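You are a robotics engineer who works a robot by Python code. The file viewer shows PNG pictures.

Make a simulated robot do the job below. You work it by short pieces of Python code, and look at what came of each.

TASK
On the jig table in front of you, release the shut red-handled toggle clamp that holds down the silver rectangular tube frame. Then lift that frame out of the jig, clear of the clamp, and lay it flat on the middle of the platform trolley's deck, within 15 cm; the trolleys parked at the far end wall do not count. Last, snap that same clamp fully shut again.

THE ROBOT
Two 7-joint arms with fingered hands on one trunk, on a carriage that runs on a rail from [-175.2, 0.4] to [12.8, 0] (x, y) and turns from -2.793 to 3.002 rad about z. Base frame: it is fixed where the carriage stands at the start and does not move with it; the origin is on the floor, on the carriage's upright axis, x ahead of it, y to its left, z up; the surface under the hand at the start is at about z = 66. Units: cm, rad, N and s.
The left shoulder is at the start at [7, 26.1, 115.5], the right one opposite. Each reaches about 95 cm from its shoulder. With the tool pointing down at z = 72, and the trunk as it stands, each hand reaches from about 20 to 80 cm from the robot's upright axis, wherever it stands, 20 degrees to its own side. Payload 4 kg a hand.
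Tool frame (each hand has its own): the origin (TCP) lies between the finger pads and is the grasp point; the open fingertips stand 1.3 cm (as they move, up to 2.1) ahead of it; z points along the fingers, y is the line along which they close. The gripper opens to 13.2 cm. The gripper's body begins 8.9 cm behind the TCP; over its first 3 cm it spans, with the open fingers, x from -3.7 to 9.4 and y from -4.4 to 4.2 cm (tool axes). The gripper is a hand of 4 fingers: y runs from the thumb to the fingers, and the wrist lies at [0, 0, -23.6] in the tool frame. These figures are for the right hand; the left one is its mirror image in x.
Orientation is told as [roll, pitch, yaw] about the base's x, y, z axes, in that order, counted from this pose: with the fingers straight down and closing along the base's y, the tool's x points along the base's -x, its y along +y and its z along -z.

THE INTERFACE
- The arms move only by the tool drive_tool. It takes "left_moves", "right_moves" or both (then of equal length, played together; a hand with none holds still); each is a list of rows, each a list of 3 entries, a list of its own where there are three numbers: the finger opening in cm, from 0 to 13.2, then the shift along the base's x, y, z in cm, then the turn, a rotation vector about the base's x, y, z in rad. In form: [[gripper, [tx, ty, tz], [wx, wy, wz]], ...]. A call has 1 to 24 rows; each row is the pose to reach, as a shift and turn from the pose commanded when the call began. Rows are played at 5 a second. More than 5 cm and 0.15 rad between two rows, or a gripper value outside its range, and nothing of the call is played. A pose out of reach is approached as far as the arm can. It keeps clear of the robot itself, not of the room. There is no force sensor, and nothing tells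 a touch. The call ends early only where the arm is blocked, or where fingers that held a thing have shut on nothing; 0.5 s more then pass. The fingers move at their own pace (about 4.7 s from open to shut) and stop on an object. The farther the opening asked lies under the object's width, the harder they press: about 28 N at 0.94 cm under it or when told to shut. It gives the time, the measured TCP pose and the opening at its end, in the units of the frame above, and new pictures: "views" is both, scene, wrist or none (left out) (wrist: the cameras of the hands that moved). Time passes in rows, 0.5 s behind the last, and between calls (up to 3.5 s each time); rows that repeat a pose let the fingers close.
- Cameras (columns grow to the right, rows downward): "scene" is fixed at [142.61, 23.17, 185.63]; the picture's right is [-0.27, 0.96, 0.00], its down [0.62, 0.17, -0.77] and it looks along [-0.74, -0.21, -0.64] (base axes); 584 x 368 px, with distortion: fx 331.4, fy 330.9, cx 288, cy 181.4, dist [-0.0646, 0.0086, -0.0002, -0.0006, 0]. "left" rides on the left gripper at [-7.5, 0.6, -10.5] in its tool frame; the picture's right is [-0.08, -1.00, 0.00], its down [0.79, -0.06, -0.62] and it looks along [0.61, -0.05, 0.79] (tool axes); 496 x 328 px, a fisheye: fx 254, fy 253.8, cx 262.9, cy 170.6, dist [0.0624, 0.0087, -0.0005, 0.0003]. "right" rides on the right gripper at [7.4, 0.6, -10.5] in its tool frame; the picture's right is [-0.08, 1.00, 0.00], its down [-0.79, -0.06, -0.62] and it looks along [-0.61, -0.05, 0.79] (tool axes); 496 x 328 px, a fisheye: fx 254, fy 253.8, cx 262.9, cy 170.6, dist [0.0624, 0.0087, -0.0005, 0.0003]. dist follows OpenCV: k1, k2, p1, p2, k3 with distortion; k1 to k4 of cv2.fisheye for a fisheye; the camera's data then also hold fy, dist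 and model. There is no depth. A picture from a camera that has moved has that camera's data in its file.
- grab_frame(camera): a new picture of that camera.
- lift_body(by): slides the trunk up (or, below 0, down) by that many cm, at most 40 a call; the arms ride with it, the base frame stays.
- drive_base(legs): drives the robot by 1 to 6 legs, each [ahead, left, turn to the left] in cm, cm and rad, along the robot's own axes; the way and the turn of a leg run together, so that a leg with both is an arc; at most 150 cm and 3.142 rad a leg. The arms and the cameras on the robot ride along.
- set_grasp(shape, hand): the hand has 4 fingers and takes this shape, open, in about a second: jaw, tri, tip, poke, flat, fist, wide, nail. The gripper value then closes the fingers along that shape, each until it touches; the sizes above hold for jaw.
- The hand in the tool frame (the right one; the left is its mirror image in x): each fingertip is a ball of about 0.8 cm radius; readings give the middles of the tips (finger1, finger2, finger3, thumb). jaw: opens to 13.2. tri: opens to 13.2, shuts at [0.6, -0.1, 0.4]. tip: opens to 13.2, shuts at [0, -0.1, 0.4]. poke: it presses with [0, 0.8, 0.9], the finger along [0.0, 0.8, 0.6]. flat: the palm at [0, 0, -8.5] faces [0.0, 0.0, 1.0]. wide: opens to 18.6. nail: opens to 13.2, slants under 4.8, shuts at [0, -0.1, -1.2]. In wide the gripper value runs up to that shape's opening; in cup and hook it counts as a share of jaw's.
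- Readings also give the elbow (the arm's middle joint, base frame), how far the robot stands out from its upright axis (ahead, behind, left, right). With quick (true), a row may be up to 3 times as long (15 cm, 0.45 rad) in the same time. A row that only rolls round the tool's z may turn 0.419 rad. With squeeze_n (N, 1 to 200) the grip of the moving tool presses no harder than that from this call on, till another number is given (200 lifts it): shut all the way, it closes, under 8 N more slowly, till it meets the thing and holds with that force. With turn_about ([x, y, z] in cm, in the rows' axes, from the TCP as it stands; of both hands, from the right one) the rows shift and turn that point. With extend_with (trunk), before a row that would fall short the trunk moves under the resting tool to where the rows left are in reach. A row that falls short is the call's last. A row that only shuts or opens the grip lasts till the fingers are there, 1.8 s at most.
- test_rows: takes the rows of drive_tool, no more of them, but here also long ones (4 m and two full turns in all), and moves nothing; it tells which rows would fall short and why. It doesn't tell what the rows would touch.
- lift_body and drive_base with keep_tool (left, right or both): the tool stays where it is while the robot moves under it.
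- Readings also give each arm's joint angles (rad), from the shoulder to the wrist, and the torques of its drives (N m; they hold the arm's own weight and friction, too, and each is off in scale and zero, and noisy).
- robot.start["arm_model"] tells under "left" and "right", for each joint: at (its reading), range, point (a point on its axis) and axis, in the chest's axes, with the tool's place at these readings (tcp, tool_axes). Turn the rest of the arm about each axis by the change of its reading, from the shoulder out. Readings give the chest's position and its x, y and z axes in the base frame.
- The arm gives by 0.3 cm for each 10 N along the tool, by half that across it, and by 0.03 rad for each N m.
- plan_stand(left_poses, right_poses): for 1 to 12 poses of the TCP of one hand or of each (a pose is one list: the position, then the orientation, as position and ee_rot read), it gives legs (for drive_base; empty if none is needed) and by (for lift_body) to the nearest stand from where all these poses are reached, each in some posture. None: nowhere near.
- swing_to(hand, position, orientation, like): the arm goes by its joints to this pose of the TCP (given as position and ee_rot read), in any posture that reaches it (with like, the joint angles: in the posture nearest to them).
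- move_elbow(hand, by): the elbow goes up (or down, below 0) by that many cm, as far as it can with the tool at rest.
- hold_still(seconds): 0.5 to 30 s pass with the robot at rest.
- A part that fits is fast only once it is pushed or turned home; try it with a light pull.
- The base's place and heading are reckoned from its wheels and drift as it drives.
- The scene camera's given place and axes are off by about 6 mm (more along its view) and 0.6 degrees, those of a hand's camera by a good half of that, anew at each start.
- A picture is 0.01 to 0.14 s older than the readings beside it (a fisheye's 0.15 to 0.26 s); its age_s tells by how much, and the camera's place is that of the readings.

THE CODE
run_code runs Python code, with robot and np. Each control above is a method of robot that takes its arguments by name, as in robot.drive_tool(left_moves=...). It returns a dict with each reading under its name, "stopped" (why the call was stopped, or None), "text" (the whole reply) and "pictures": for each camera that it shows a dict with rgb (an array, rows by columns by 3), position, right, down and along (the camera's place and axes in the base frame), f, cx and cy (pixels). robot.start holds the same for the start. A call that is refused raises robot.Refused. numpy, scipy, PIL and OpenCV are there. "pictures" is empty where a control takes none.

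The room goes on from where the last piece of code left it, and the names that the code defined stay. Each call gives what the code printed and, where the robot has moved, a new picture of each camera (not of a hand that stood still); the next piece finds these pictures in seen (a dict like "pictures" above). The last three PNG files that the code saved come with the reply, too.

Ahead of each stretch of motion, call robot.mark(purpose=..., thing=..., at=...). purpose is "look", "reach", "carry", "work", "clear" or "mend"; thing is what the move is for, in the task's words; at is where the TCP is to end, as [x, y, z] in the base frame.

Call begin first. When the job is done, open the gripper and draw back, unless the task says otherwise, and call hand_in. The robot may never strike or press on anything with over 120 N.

Request:
begin()

```text
The code runs in /workdir/runs/start0.
time: 0.0
left_position: [54.8, 35.05, 112.27]
left_ee_rot: [0.0, -0.001, 0.003]
left_width: 13.18
left_shape: jaw
left_fingertips: [[-2.31, 7.37, 0.5], [0.03, 7.37, 0.47], [2.26, 7.44, 0.57], [0.05, -7.63, 0.48]]
left_joint angles: [1.794, 0.916, -1.328, 1.442, -1.48, 2.004, -1.007]
left_joint torques: [17.46, -4.18, 7.39, -1.14, 0.64, -0.24, 0.42]
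left_elbow: [31.23, 53.91, 121.53]
right_position: [65.4, -11.33, 112.72]
right_ee_rot: [0.001, 0.0, 0.0]
right_width: 13.2
right_shape: jaw
right_fingertips: [[2.37, 7.37, 0.53], [0.01, 7.3, 0.43], [-2.27, 7.44, 0.52], [-0.03, -7.42, 0.39]]
right_joint angles: [1.721, 0.271, -1.192, 1.321, 1.616, -2.011, -0.483]
right_joint torques: [24.38, 0.33, 7.92, 0.17, -0.79, 0.05, -0.06]
right_elbow: [43.32, -33.25, 121.96]
trunk travel left (down, up): [-63.2, 30.8]
robot x, y, heading: [0.44, 0.23, 0.001]
stands out: [70.2, 196.2, 61.3, 41.4]
chest position: [-0.12, 0.01, 115.47]
chest axes: [[1.0, 0.0, 0.0], [0.0, 1.0, 0.0], [0.0, 0.0, 1.0]]
at 0 s; pictures: scene, right, left
```

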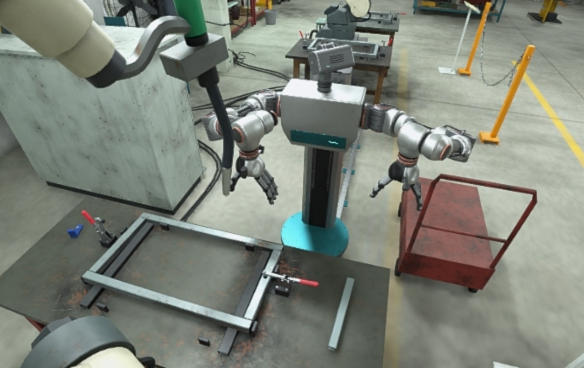

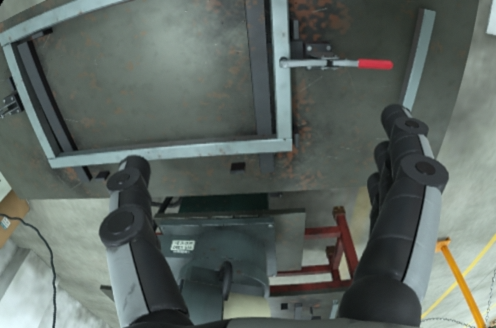

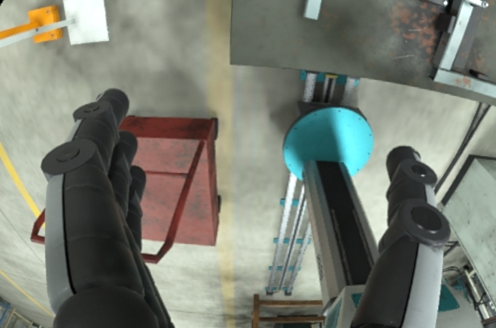

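```python
import numpy as np, cv2
from PIL import Image
S=robot.start
print(S.keys())
for k,v in S['pictures'].items():
    print(k,{a:(b if a!='rgb' else b.shape) for a,b in v.items()})
print(S['arm_model'])
def up(p,name,box=None,s=3):
    im=Image.fromarray(p['rgb'] if isinstance(p,dict) else p)
    if box: im=im.crop(box)
    im=im.resize((int(im.width*s),int(im.height*s)),Image.BICUBIC); im.save(name)
P=S['pictures']
up(P['scene'],'a.png',None,3); up(P['right'],'b.png',None,3); up(P['left'],'c.png',None,3)
```

```text
dict_keys(['stopped', 'text', 'time', 'left_position', 'left_ee_rot', 'left_width', 'left_shape', 'left_fingertips', 'left_joint angles', 'left_joint torques', 'left_elbow', 'right_position', 'right_ee_rot', 'right_width', 'right_shape', 'right_fingertips', 'right_joint angles', 'right_joint torques', 'right_elbow', 'trunk travel left (down, up)', 'robot x, y, heading', 'stands out', 'chest position', 'chest axes', 'pictures', 'arm_model'])
scene {'position': array([142.61,  23.17, 185.63]), 'right': array([-0.2695,  0.963 ,  0.    ]), 'down': array([ 0.6166,  0.1726, -0.7682]), 'along': array([-0.7397, -0.207 , -0.6402]), 'f': 331.4, 'cx': 288.0, 'cy': 181.4, 'fy': 330.9, 'dist': array([-0.0646,  0.0086, -0.0002, -0.0006,  0.    ]), 'model': 'radial', 'age_s': 0.031, 'rgb': (368, 584, 3)}
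right {'position': array([ 57.91, -10.69, 123.14]), 'right': array([ 7.820e-02,  9.969e-01, -7.000e-04]), 'down': array([ 0.7852, -0.0611,  0.6163]), 'along': array([ 0.6144, -0.0488, -0.7875]), 'f': 254.0, 'cx': 262.9, 'cy': 170.6, 'fy': 253.8, 'dist': array([ 0.0624,  0.0087, -0.0005,  0.0003]), 'model': 'fisheye', 'age_s': 0.197, 'rgb': (328, 496, 3)}
left {'position': array([ 62.16,  35.66, 122.76]), 'right': array([ 7.80e-02, -9.97e-01,  1.00e-04]), 'down': array([-0.7851, -0.0614,  0.6163]), 'along': array([-0.6144, -0.0481, -0.7875]), 'f': 254.0, 'cx': 262.9, 'cy': 170.6, 'fy': 253.8, 'dist': array([ 0.0624,  0.0087, -0.0005,  0.0003]), 'model': 'fisheye', 'age_s': 0.238, 'rgb': (328, 496, 3)}
{'left': {'at': [1.79455, 0.91647, -1.32802, 1.44199, -1.48056, 2.00329, -1.00723], 'range': [[-1.15192, 2.96706], [-0.40143, 2.56563], [-2.56563, 2.56563], [0.03491, 2.51327], [-2.86234, 2.86234], [-2.00713, 2.00713], [-3.00197, 3.00197]], 'point': [[7.0, 18.79, 0.0], [7.0, 26.1, 0.0], [13.63, 34.97, 1.51], [31.3, 53.81, 6.3], [40.98, 51.4, 10.99], [54.79, 35.05, 20.41], [54.79, 35.05, 14.91]], 'axis': [[0.0, -1.0, 0.0], [-0.2218, 0.0, 0.9751], [-0.5935, -0.7934, -0.135], [0.4014, -0.1463, -0.9042], [-0.7681, 0.484, -0.4193], [0.5331, 0.8461, 0.0001], [-0.0002, 0.0, 1.0]], 'slides': [False, False, False, False, False, False, False], 'tcp': [54.79, 35.05, -3.22], 'tool_axes': [[-1.0, -0.0013, -0.0002], [-0.0013, 1.0, 0.0], [0.0002, 0.0, -1.0]]}, 'right': {'at': [1.72107, 0.2707, -1.19293, 1.32121, 1.616, -2.0101, -0.48276], 'range': [[-1.15192, 2.96706], [-0.40143, 2.56563], [-2.56563, 2.56563], [0.03491, 2.51327], [-2.86234, 2.86234], [-2.00713, 2.00713], [-3.00197, 3.00197]], 'point': [[7.0, -18.79, 0.0], [7.0, -26.1, 0.0], [17.65, -29.09, 1.61], [43.09, -33.26, 6.63], [50.28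, -26.29, 11.26], [65.45, -11.28, 20.81], [65.45, -11.28, 15.31]], 'axis': [[0.0, -1.0, 0.0], [0.1497, 0.0, -0.9887], [0.9527, -0.2674, 0.1443], [-0.2367, -0.3555, 0.9042], [0.42, 0.8018, 0.4252], [0.8859, -0.4638, -0.0005], [-0.0005, 0.0002, -1.0]], 'slides': [False, False, False, False, False, False, False], 'tcp': [65.44, -11.28, -2.83], 'tool_axes': [[-1.0, -0.0004, 0.0005], [-0.0004, 1.0, 0.0002], [-0.0005, 0.0002, -1.0]]}}
at 0 s; pictures: a.png, b.png, c.png
```

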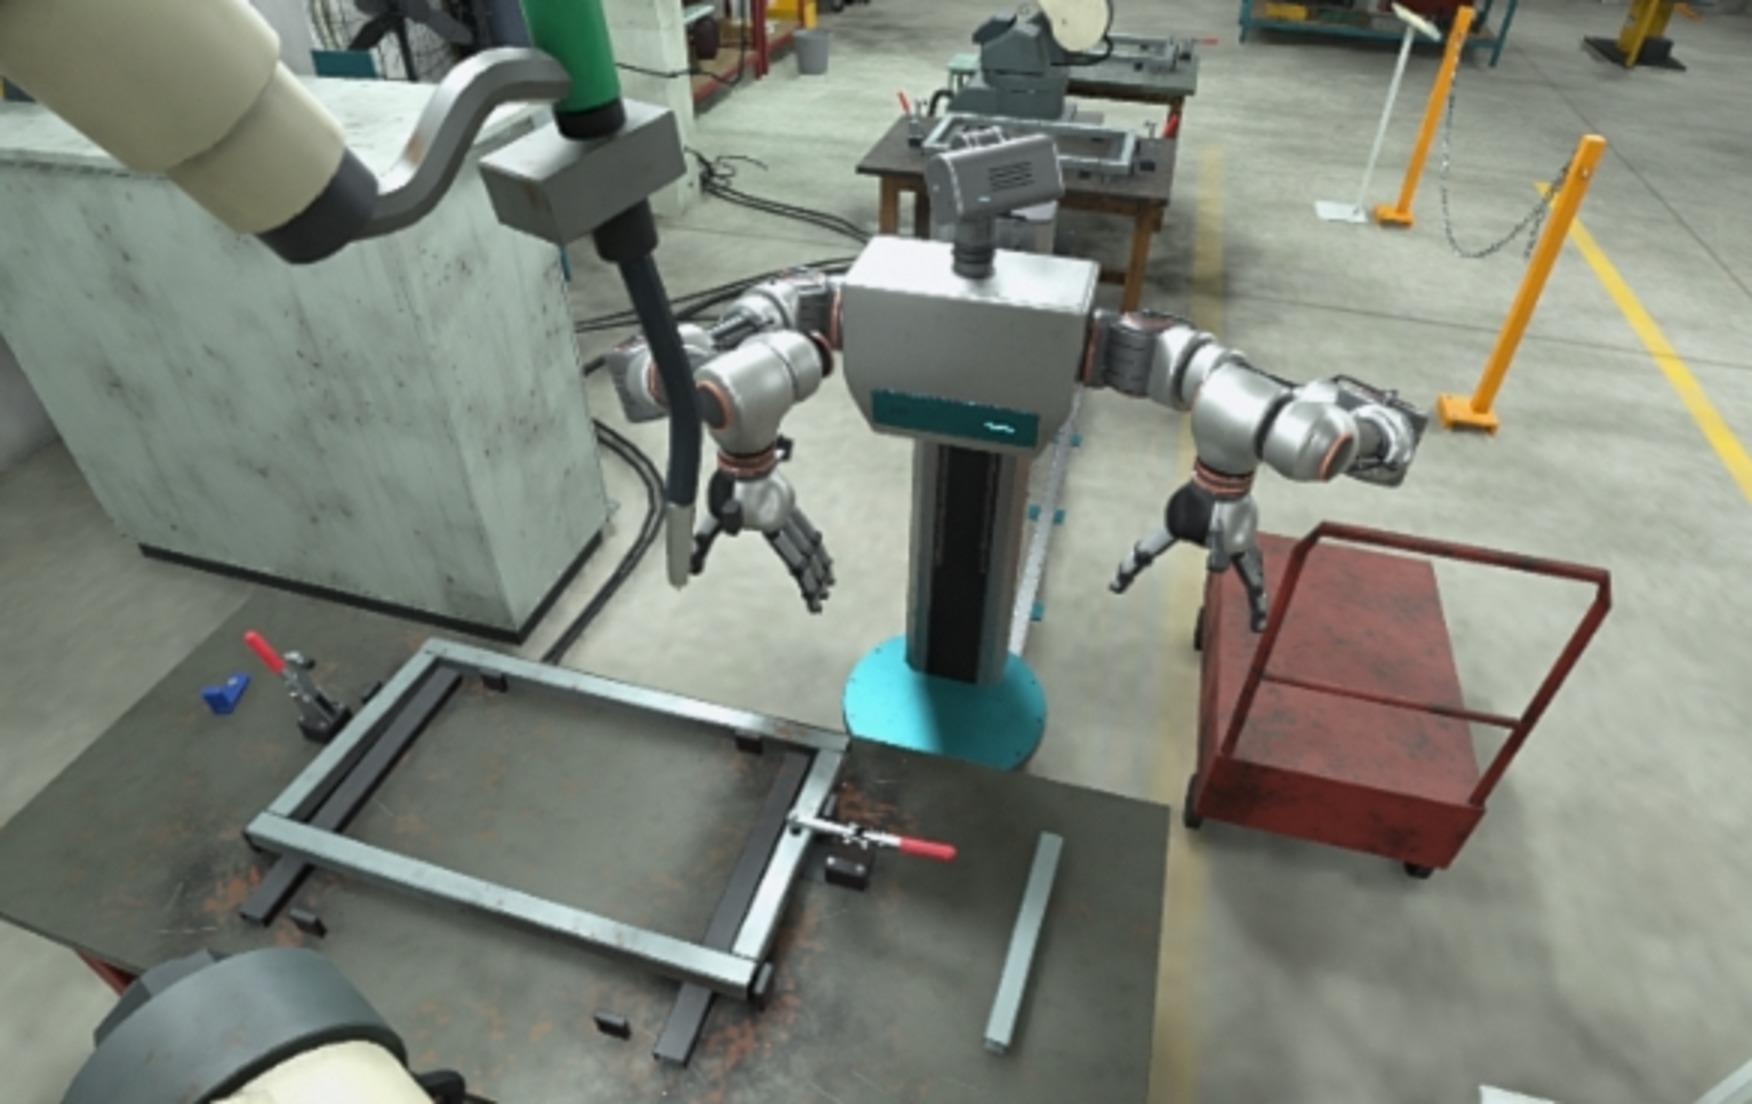

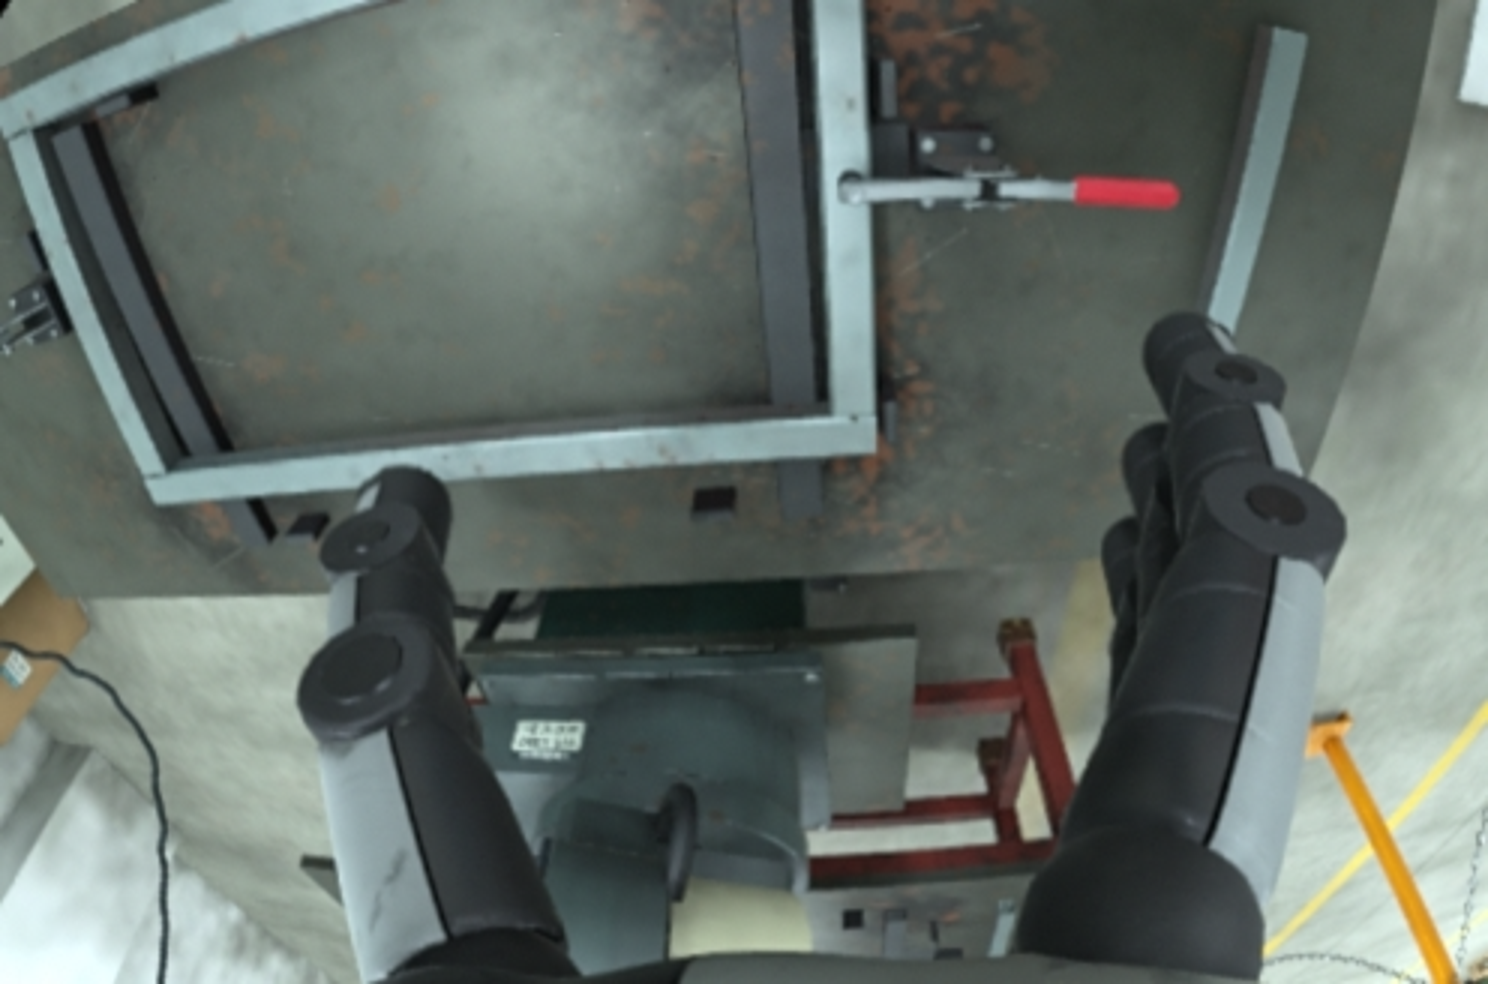

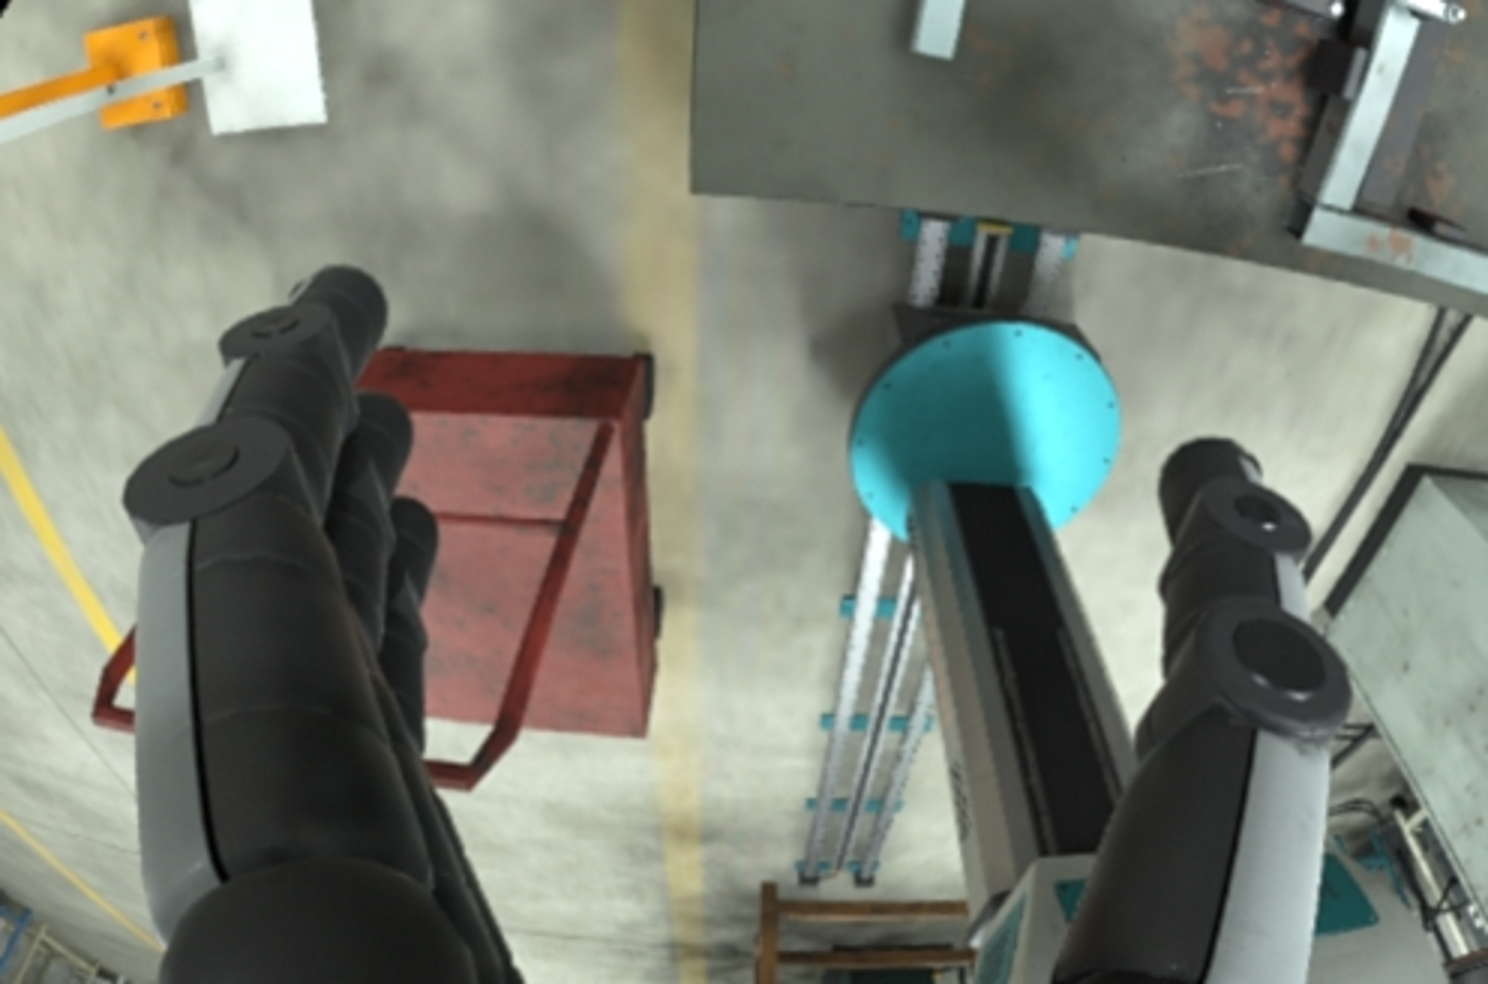

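```python
def K(p): return np.array([[p['f'],0,p['cx']],[0,p['fy'],p['cy']],[0,0,1.]])
def Rm(p): return np.array([p['right'],p['down'],p['along']]).T
def ray(p,uv):
    a=np.array(uv,float).reshape(1,1,2)
    if p['model']=='fisheye': n=cv2.fisheye.undistortPoints(a,K(p),np.array(p['dist'],float))
    else: n=cv2.undistortPoints(a,K(p),np.array(p['dist'],float))
    d=Rm(p)@np.array([n[0,0,0],n[0,0,1],1.]); return np.array(p['position'],float),d/np.linalg.norm(d)
def proj(p,X):
    X=np.array(X,float).reshape(-1,3); c=(X-np.array(p['position']))@Rm(p)
    if p['model']=='fisheye':
        r=np.hypot(c[:,0],c[:,1]); th=np.arctan2(r,c[:,2]); k=p['dist']
        td=th*(1+k[0]*th**2+k[1]*th**4+k[2]*th**6+k[3]*th**8)
        u=np.stack([p['f']*td*c[:,0]/r+p['cx'],p['fy']*td*c[:,1]/r+p['cy']],1); return u
    u,_=cv2.projectPoints(c.reshape(-1,1,3),np.zeros(3),np.zeros(3),K(p),np.array(p['dist'],float)); return u.reshape(-1,2)
def onz(p,uv,z):
    o,d=ray(p,uv); return o+d*(z-o[2])/d[2]
def onax(p,uv,ax,v):
    o,d=ray(p,uv); return o+d*(v-o[ax])/d[ax]
def tri(*obs):
    A=np.zeros((3,3));b=np.zeros(3);R=[]
    for p,uv in obs:
        o,d=ray(p,uv);M=np.eye(3)-np.outer(d,d);A+=M;b+=M@o;R.append((o,M))
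    X=np.linalg.solve(A,b); return X.round(2),[round(float(np.linalg.norm(M@(X-o))),2) for o,M in R]
from PIL import ImageDraw
def zoom(p,name,box,s=8,pts=None,step=10):
    im=Image.fromarray(p['rgb']).crop(box); im=im.resize((im.width*s,im.height*s),Image.BICUBIC)
    d=ImageDraw.Draw(im)
    for u in range((box[0]//step+1)*step,box[2],step):
        x=(u-box[0]+.5)*s; d.line([x,0,x,8],fill='yellow'); d.text((x+2,8),str(u),fill='yellow')
        for v in range((box[1]//step+1)*step,box[3],step):
            y=(v-box[1]+.5)*s; d.ellipse([x-1,y-1,x+1,y+1],fill='yellow')
    for v in range((box[1]//step+1)*step,box[3],step):
        y=(v-box[1]+.5)*s; d.line([0,y,8,y],fill='yellow'); d.text((10,y-4),str(v),fill='yellow')
    if pts is not None:
        for u,v in proj(p,pts):
            x=(u-box[0]+.5)*s;y=(v-box[1]+.5)*s; d.ellipse([x-3,y-3,x+3,y+3],outline='lime')
    im.save(name)
zoom(P['scene'],'a.png',(240,235,340,315),12)
zoom(P['right'],'b.png',(260,10,410,100),10)
zoom(P['scene'],'c.png',(60,195,160,285),12)
```

```text
at 0 s; pictures: a.png, b.png, c.png
```

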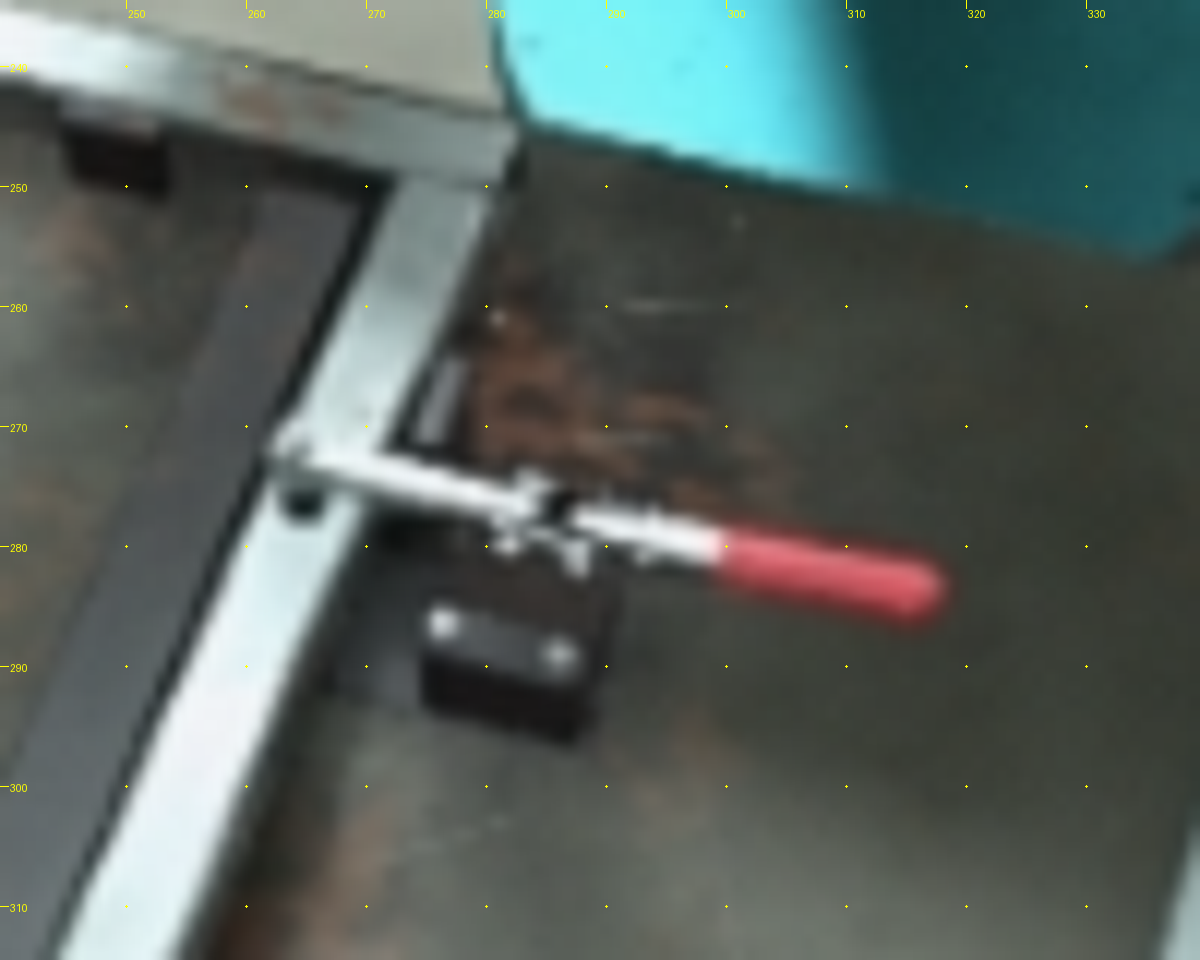

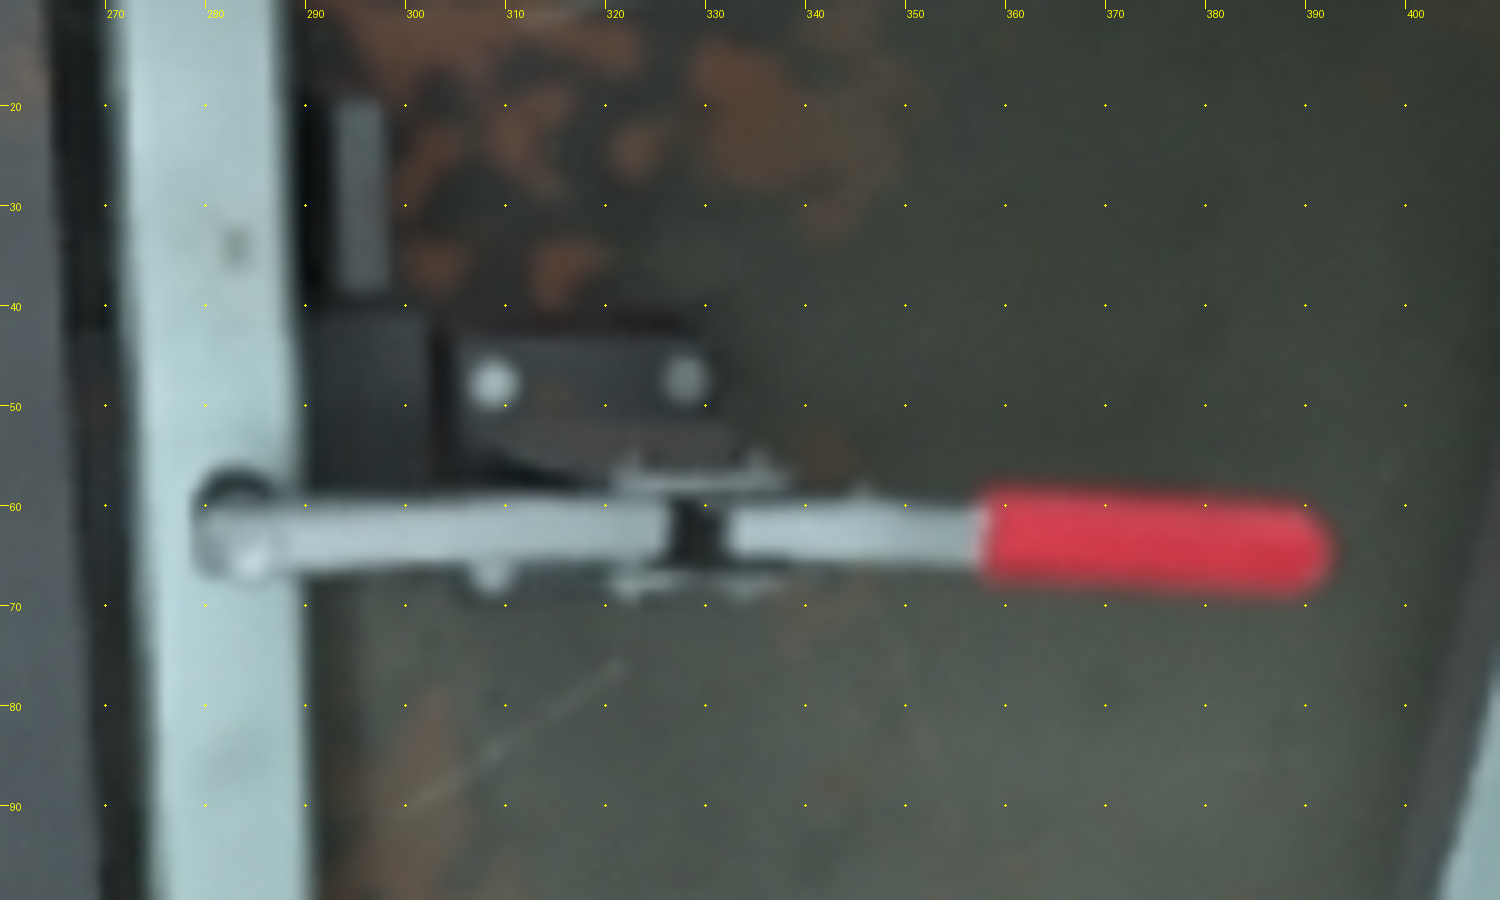

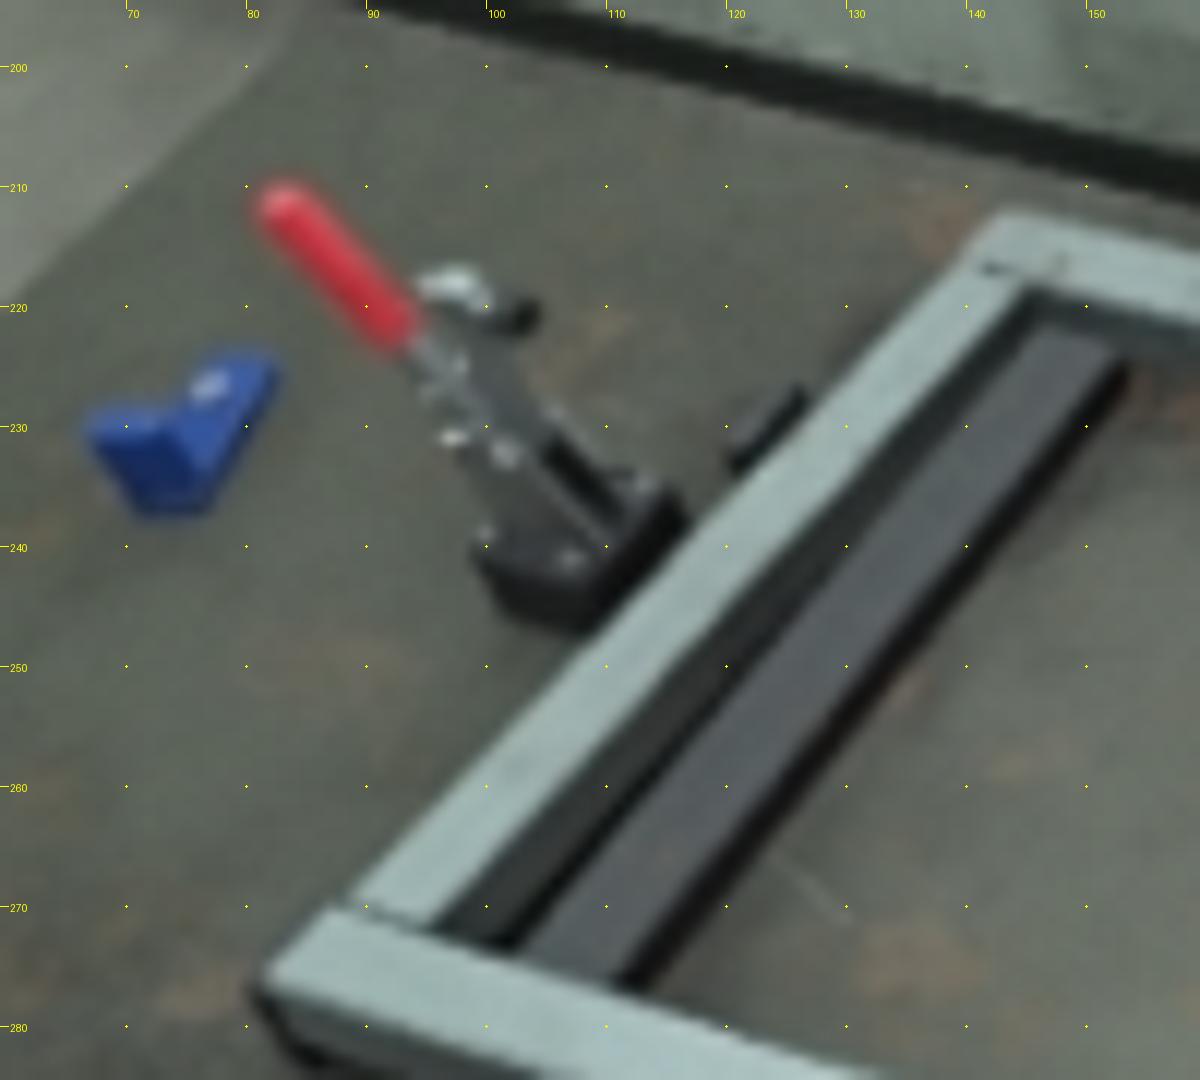

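```python
sc,rc,lc=P['scene'],P['right'],P['left']
def u3(x,y): return ((x+.5)/3-.5,(y+.5)/3-.5)
print('handle tip',tri((sc,(318,283.8)),(rc,(392.8,64.6))))
print('red start',tri((sc,(299.5,280.6)),(rc,(358,62.8))))
print('spindle top',tri((sc,(264,271)),(rc,(284.5,65))),tri((sc,(264,271)),(rc,(284.5,65)),(lc,u3(1455,14))))
print('pad',tri((sc,(264.6,276.3)),(rc,(283,60.5))))
print('gap',tri((sc,(286,276.6)),(rc,(329.3,62.8))))
print('bolt far',tri((sc,(276.3,286.3)),(rc,(308.5,66.5))))
print('pin1 far',tri((sc,(281.8,279.8)),(rc,(322.3,69))))
print('pin2 far',tri((sc,(287.5,281.8)),(rc,(334,69))))
print('frame far-left',tri((sc,u3(750,984)),(rc,u3(876,452))))
print('frame far-right',tri((sc,(81,276)),(rc,u3(157,505))))
print('frame near-right',tri((sc,(143,212)),(rc,u3(-5,103))))
print('frame near-right inner',tri((sc,(145,218.5)),(rc,u3(33,130))))
print('frame near-left',tri((sc,(283,244.5)),(lc,u3(1303,244))))
print('table corner',tri((sc,u3(1169,806)),(lc,u3(692,192))))
print('loose tube',tri((sc,u3(1063,836)),(lc,u3(913,52)),(rc,u3(1306,35))))
print('trolley far right deck',tri((sc,u3(1215,520)),(lc,u3(645,737))))
print('trolley post foot',tri((sc,u3(1226,755)),(lc,u3(608,424))))
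print('trolley handle top',tri((sc,u3(1323,527)),(lc,u3(470,778))),tri((sc,u3(1603,576)),(lc,u3(102,716))))
zoom(P['scene'],'a.png',(380,160,560,310),7)
zoom(P['left'],'b.png',(20,100,240,280),6)
zoom(P['left'],'c.png',(390,0,496,110),10)
```

```text
handle tip (array([70.68, 14.67, 74.69]), [0.32, 0.32])
red start (array([70.66,  7.38, 73.94]), [0.31, 0.31])
spindle top (array([70.54, -7.26, 74.61]), [0.37, 0.37]) (array([70.6 , -7.38, 75.39]), [0.69, 0.31, 0.47])
pad (array([70.52, -7.25, 70.93]), [0.42, 0.42])
gap (array([70.49,  1.65, 74.11]), [0.52, 0.52])
bolt far (array([72.55, -1.73, 69.04]), [0.43, 0.43])
pin1 far (array([71.91,  0.38, 73.49]), [0.48, 0.48])
pin2 far (array([72.05,  2.79, 73.28]), [0.44, 0.44])
frame far-left (array([92.52, -5.71, 71.07]), [0.68, 0.68])
frame far-right (array([ 91.83, -79.27,  71.66]), [0.33, 0.33])
frame near-right (array([ 50.14, -78.37,  69.02]), [0.37, 0.37])
frame near-right inner (array([ 53.78, -74.77,  68.99]), [0.37, 0.37])
frame near-left (array([51.34, -4.94, 70.13]), [0.61, 0.61])
table corner (array([46.59, 42.6 , 62.68]), [0.48, 0.48])
loose tube (array([59.35, 27.57, 67.5 ]), [0.71, 0.59, 0.45])
trolley far right deck (array([-45.97,  51.91,  48.13]), [0.19, 0.19])
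trolley post foot (array([-1.56, 60.06, 21.37]), [0.64, 0.64])
trolley handle top (array([ 2.93, 60.56, 87.08]), [1.13, 1.13]) (array([  3.08, 103.83,  87.07]), [1.24, 1.24])
at 0 s; pictures: a.png, b.png, c.png
```

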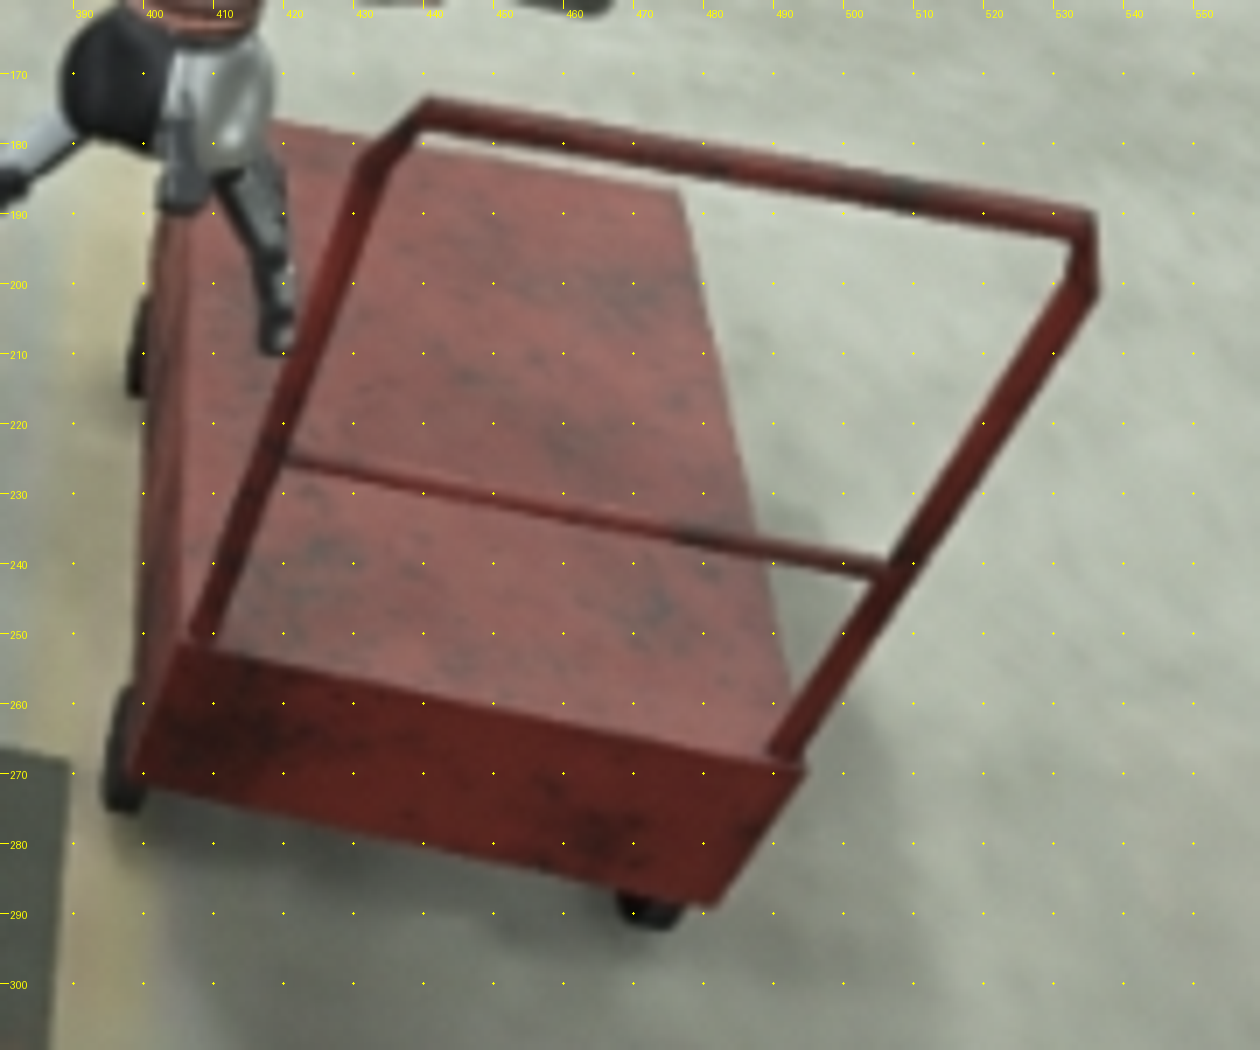

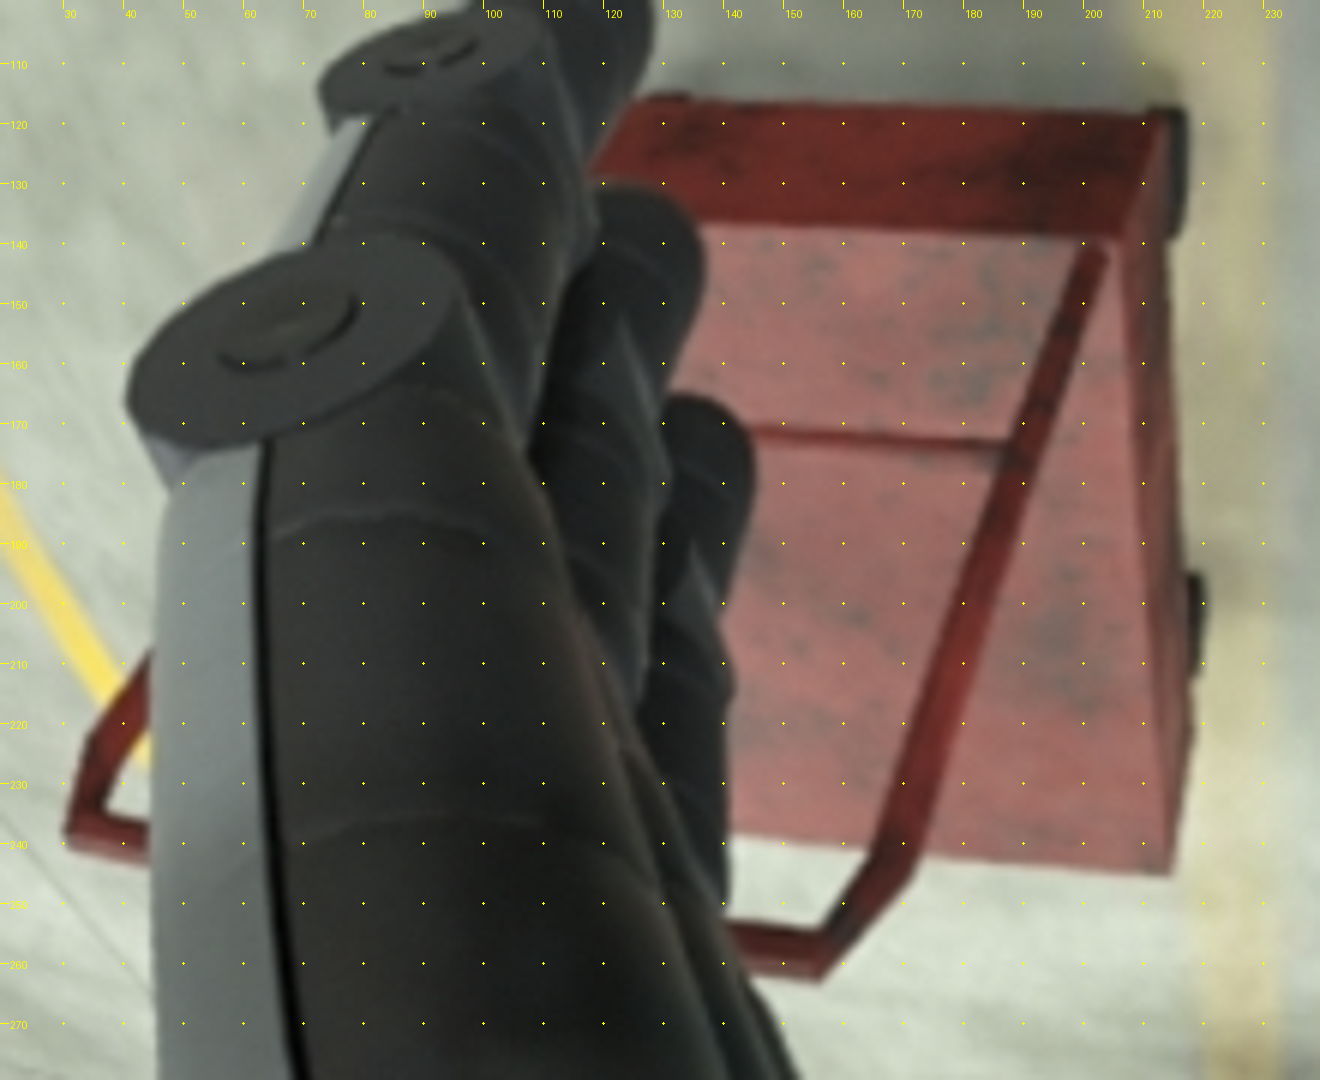

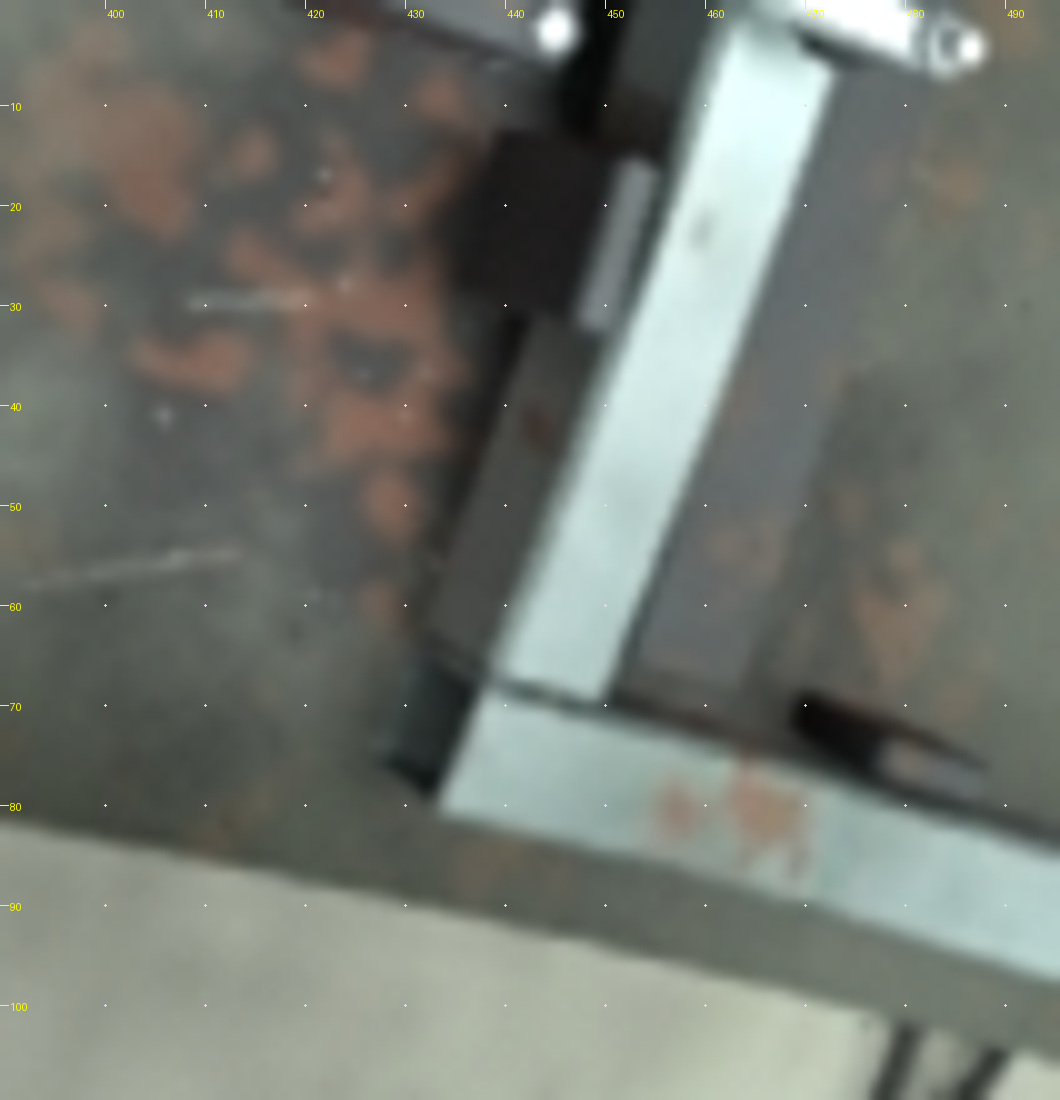

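```python
from scipy.spatial.transform import Rotation as Ro
R0=np.diag([-1.,1,-1])
def Rtool(rpy): return Ro.from_euler('xyz',rpy).as_matrix()@R0
def rpy(R): return Ro.from_matrix(R@R0.T).as_euler('xyz')
def tips(r,h): return np.array(r[h+'_position'])+np.array(r[h+'_fingertips'])@Rtool(r[h+'_ee_rot']).T
zoom(sc,'a.png',(210,140,300,215),12,tips(S,'right'))
zoom(sc,'b.png',(355,150,445,220),12,tips(S,'left'))
im=[]
for p,h in((rc,'right'),(lc,'left')):
    zoom(p,'t.png',(0,60,496,220),3,tips(S,h),step=50); im.append(np.array(Image.open('t.png')))
Image.fromarray(np.vstack(im)).save('c.png')
import os; os.remove('t.png')
```

```text
at 0 s; pictures: a.png, b.png, c.png
```

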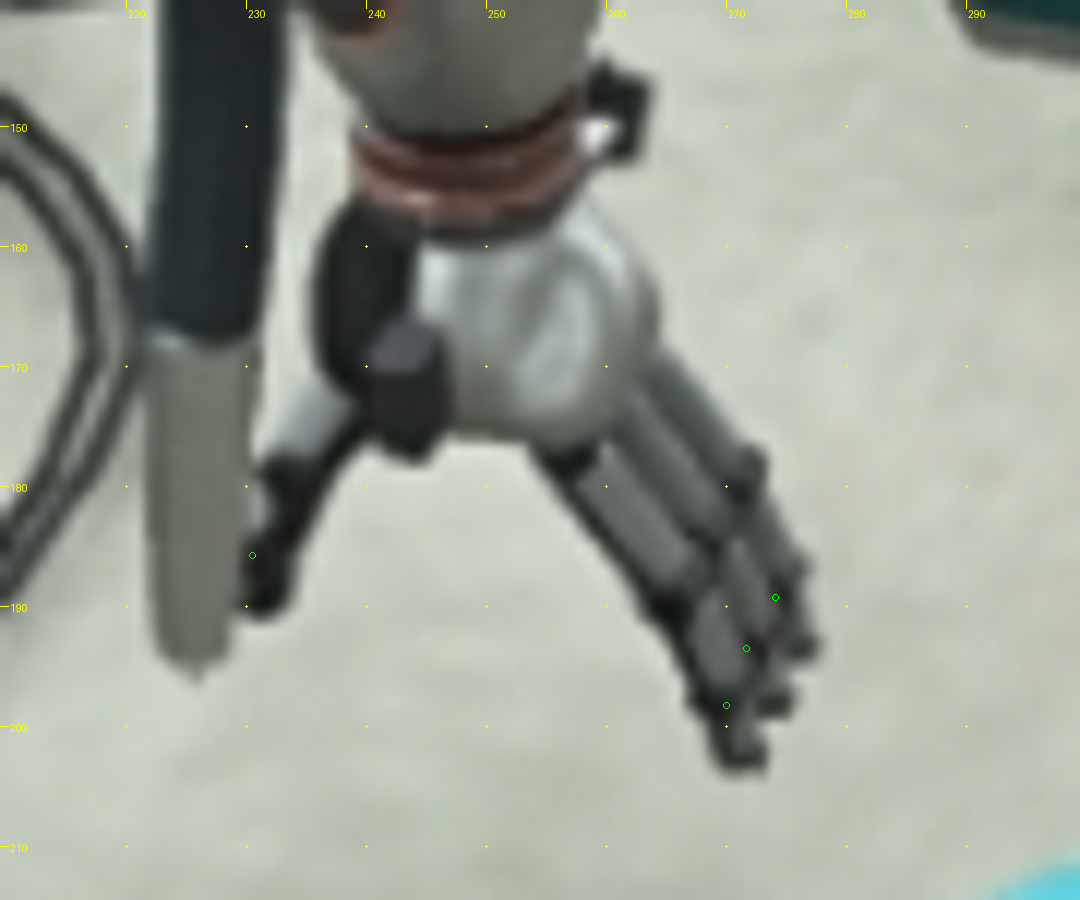

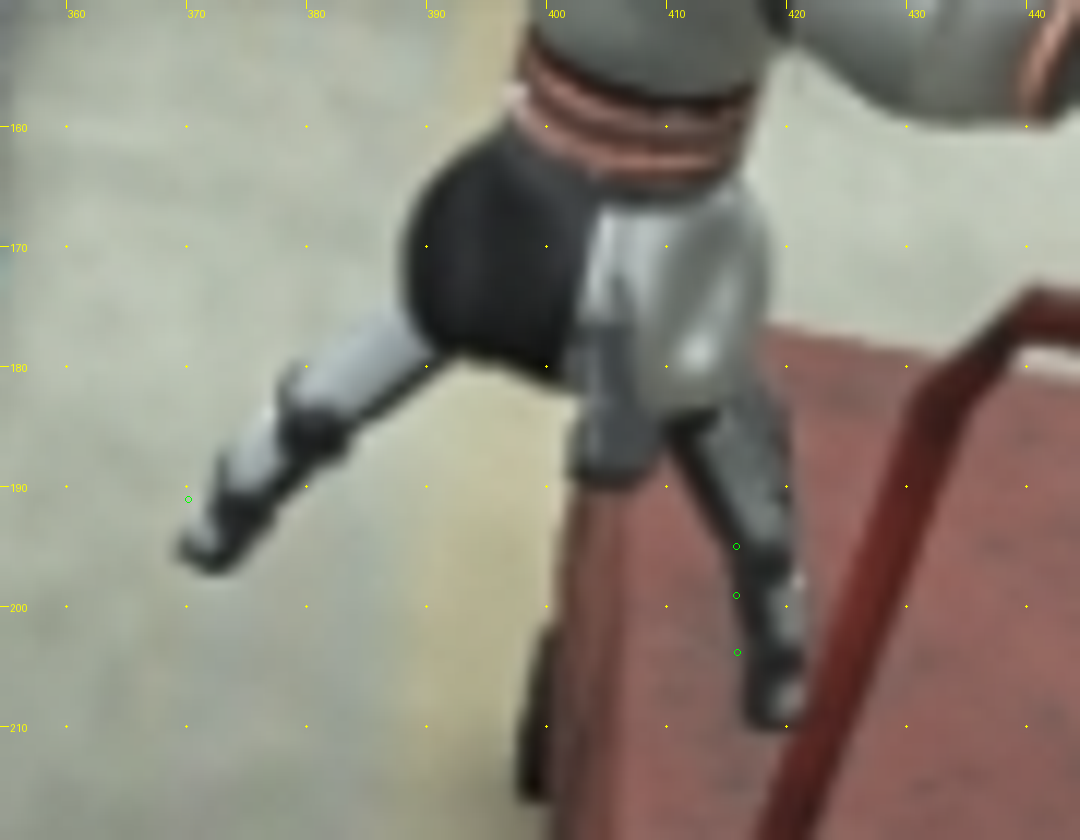

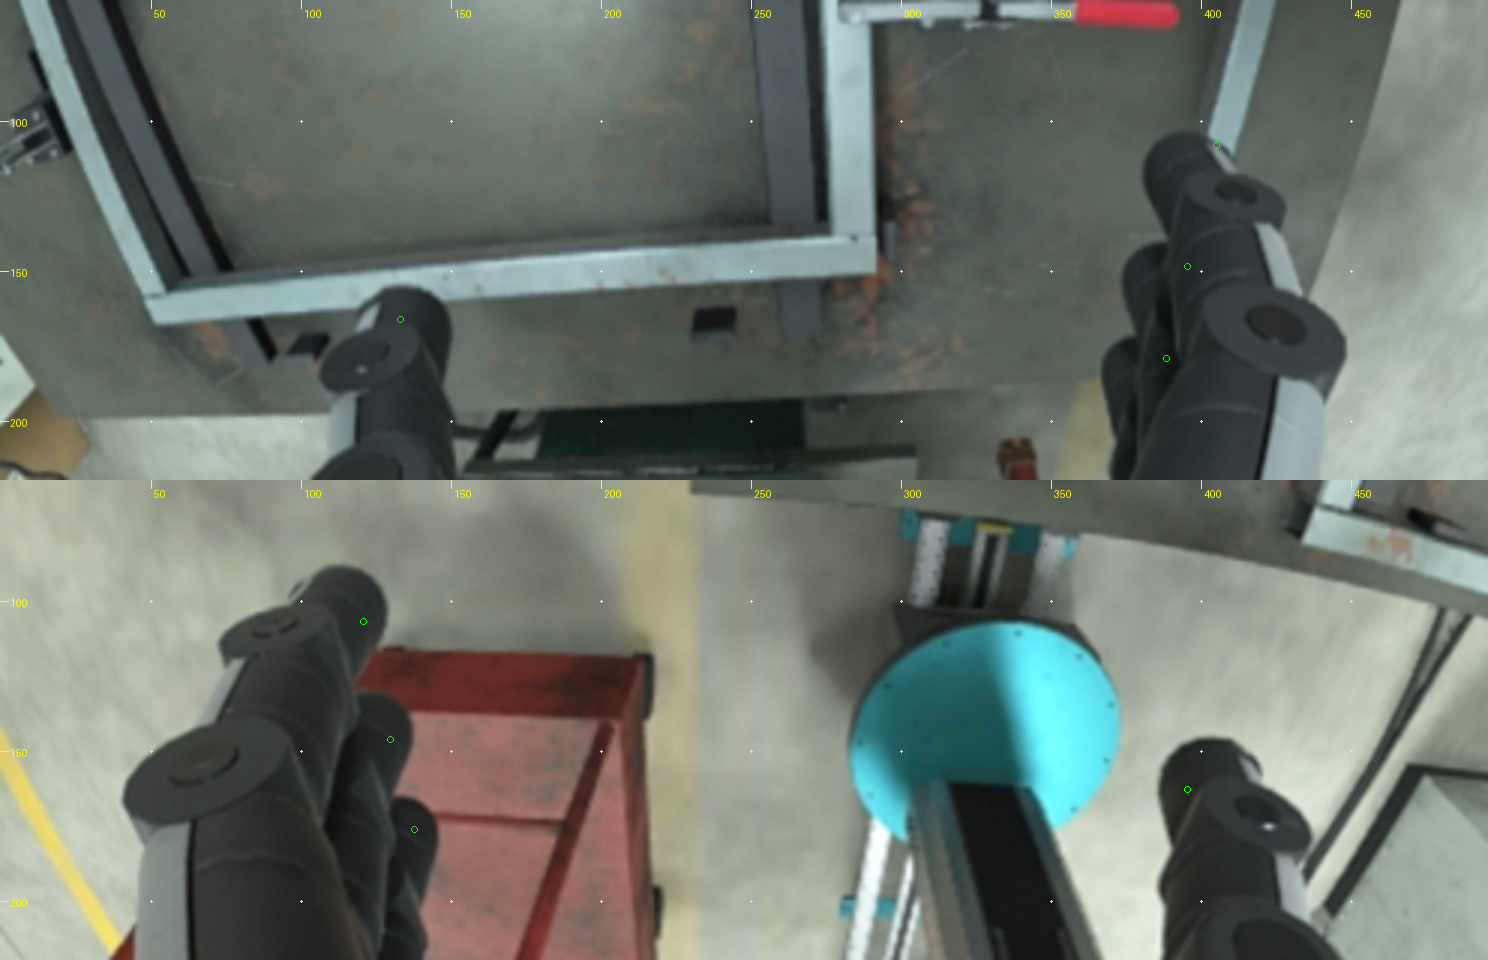

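```python
def tiles(items,name,half=14,s=12,cols=4,pts=None):
    ims=[]
    for p,(u,v) in items:
        u=int(u);v=int(v)
        zoom(p,'t.png',(u-half,v-half,u+half,v+half),s,pts,step=5); ims.append(np.array(Image.open('t.png')))
    while len(ims)%cols: ims.append(np.zeros_like(ims[0]))
    Image.fromarray(np.vstack([np.hstack(ims[i:i+cols]) for i in range(0,len(ims),cols)])).save(name); os.remove('t.png')
tiles([(sc,(249,324)),(sc,(223,351)),(sc,(203,341)),(sc,(85,304)),(rc,(286,145)),(rc,(266,168)),(rc,(238,167)),(rc,(90,177)),(sc,(350,280)),(rc,(427,14)),(lc,(312,15)),(sc,(332,347))],'a.png',half=15)
tiles([(rc,(395,118)),(rc,(386,154)),(rc,(379,183)),(rc,(135,170)),(lc,(114,103)),(lc,(124,144)),(lc,(133,177)),(lc,(401,160)),(rc,(54,160)),(rc,(20,40)),(rc,(20,100)),(lc,(231,63))],'b.png',half=20,s=9)
zoom(sc,'c.png',(130,190,360,270),6)
```

```text
at 0 s; pictures: a.png, b.png, c.png
```

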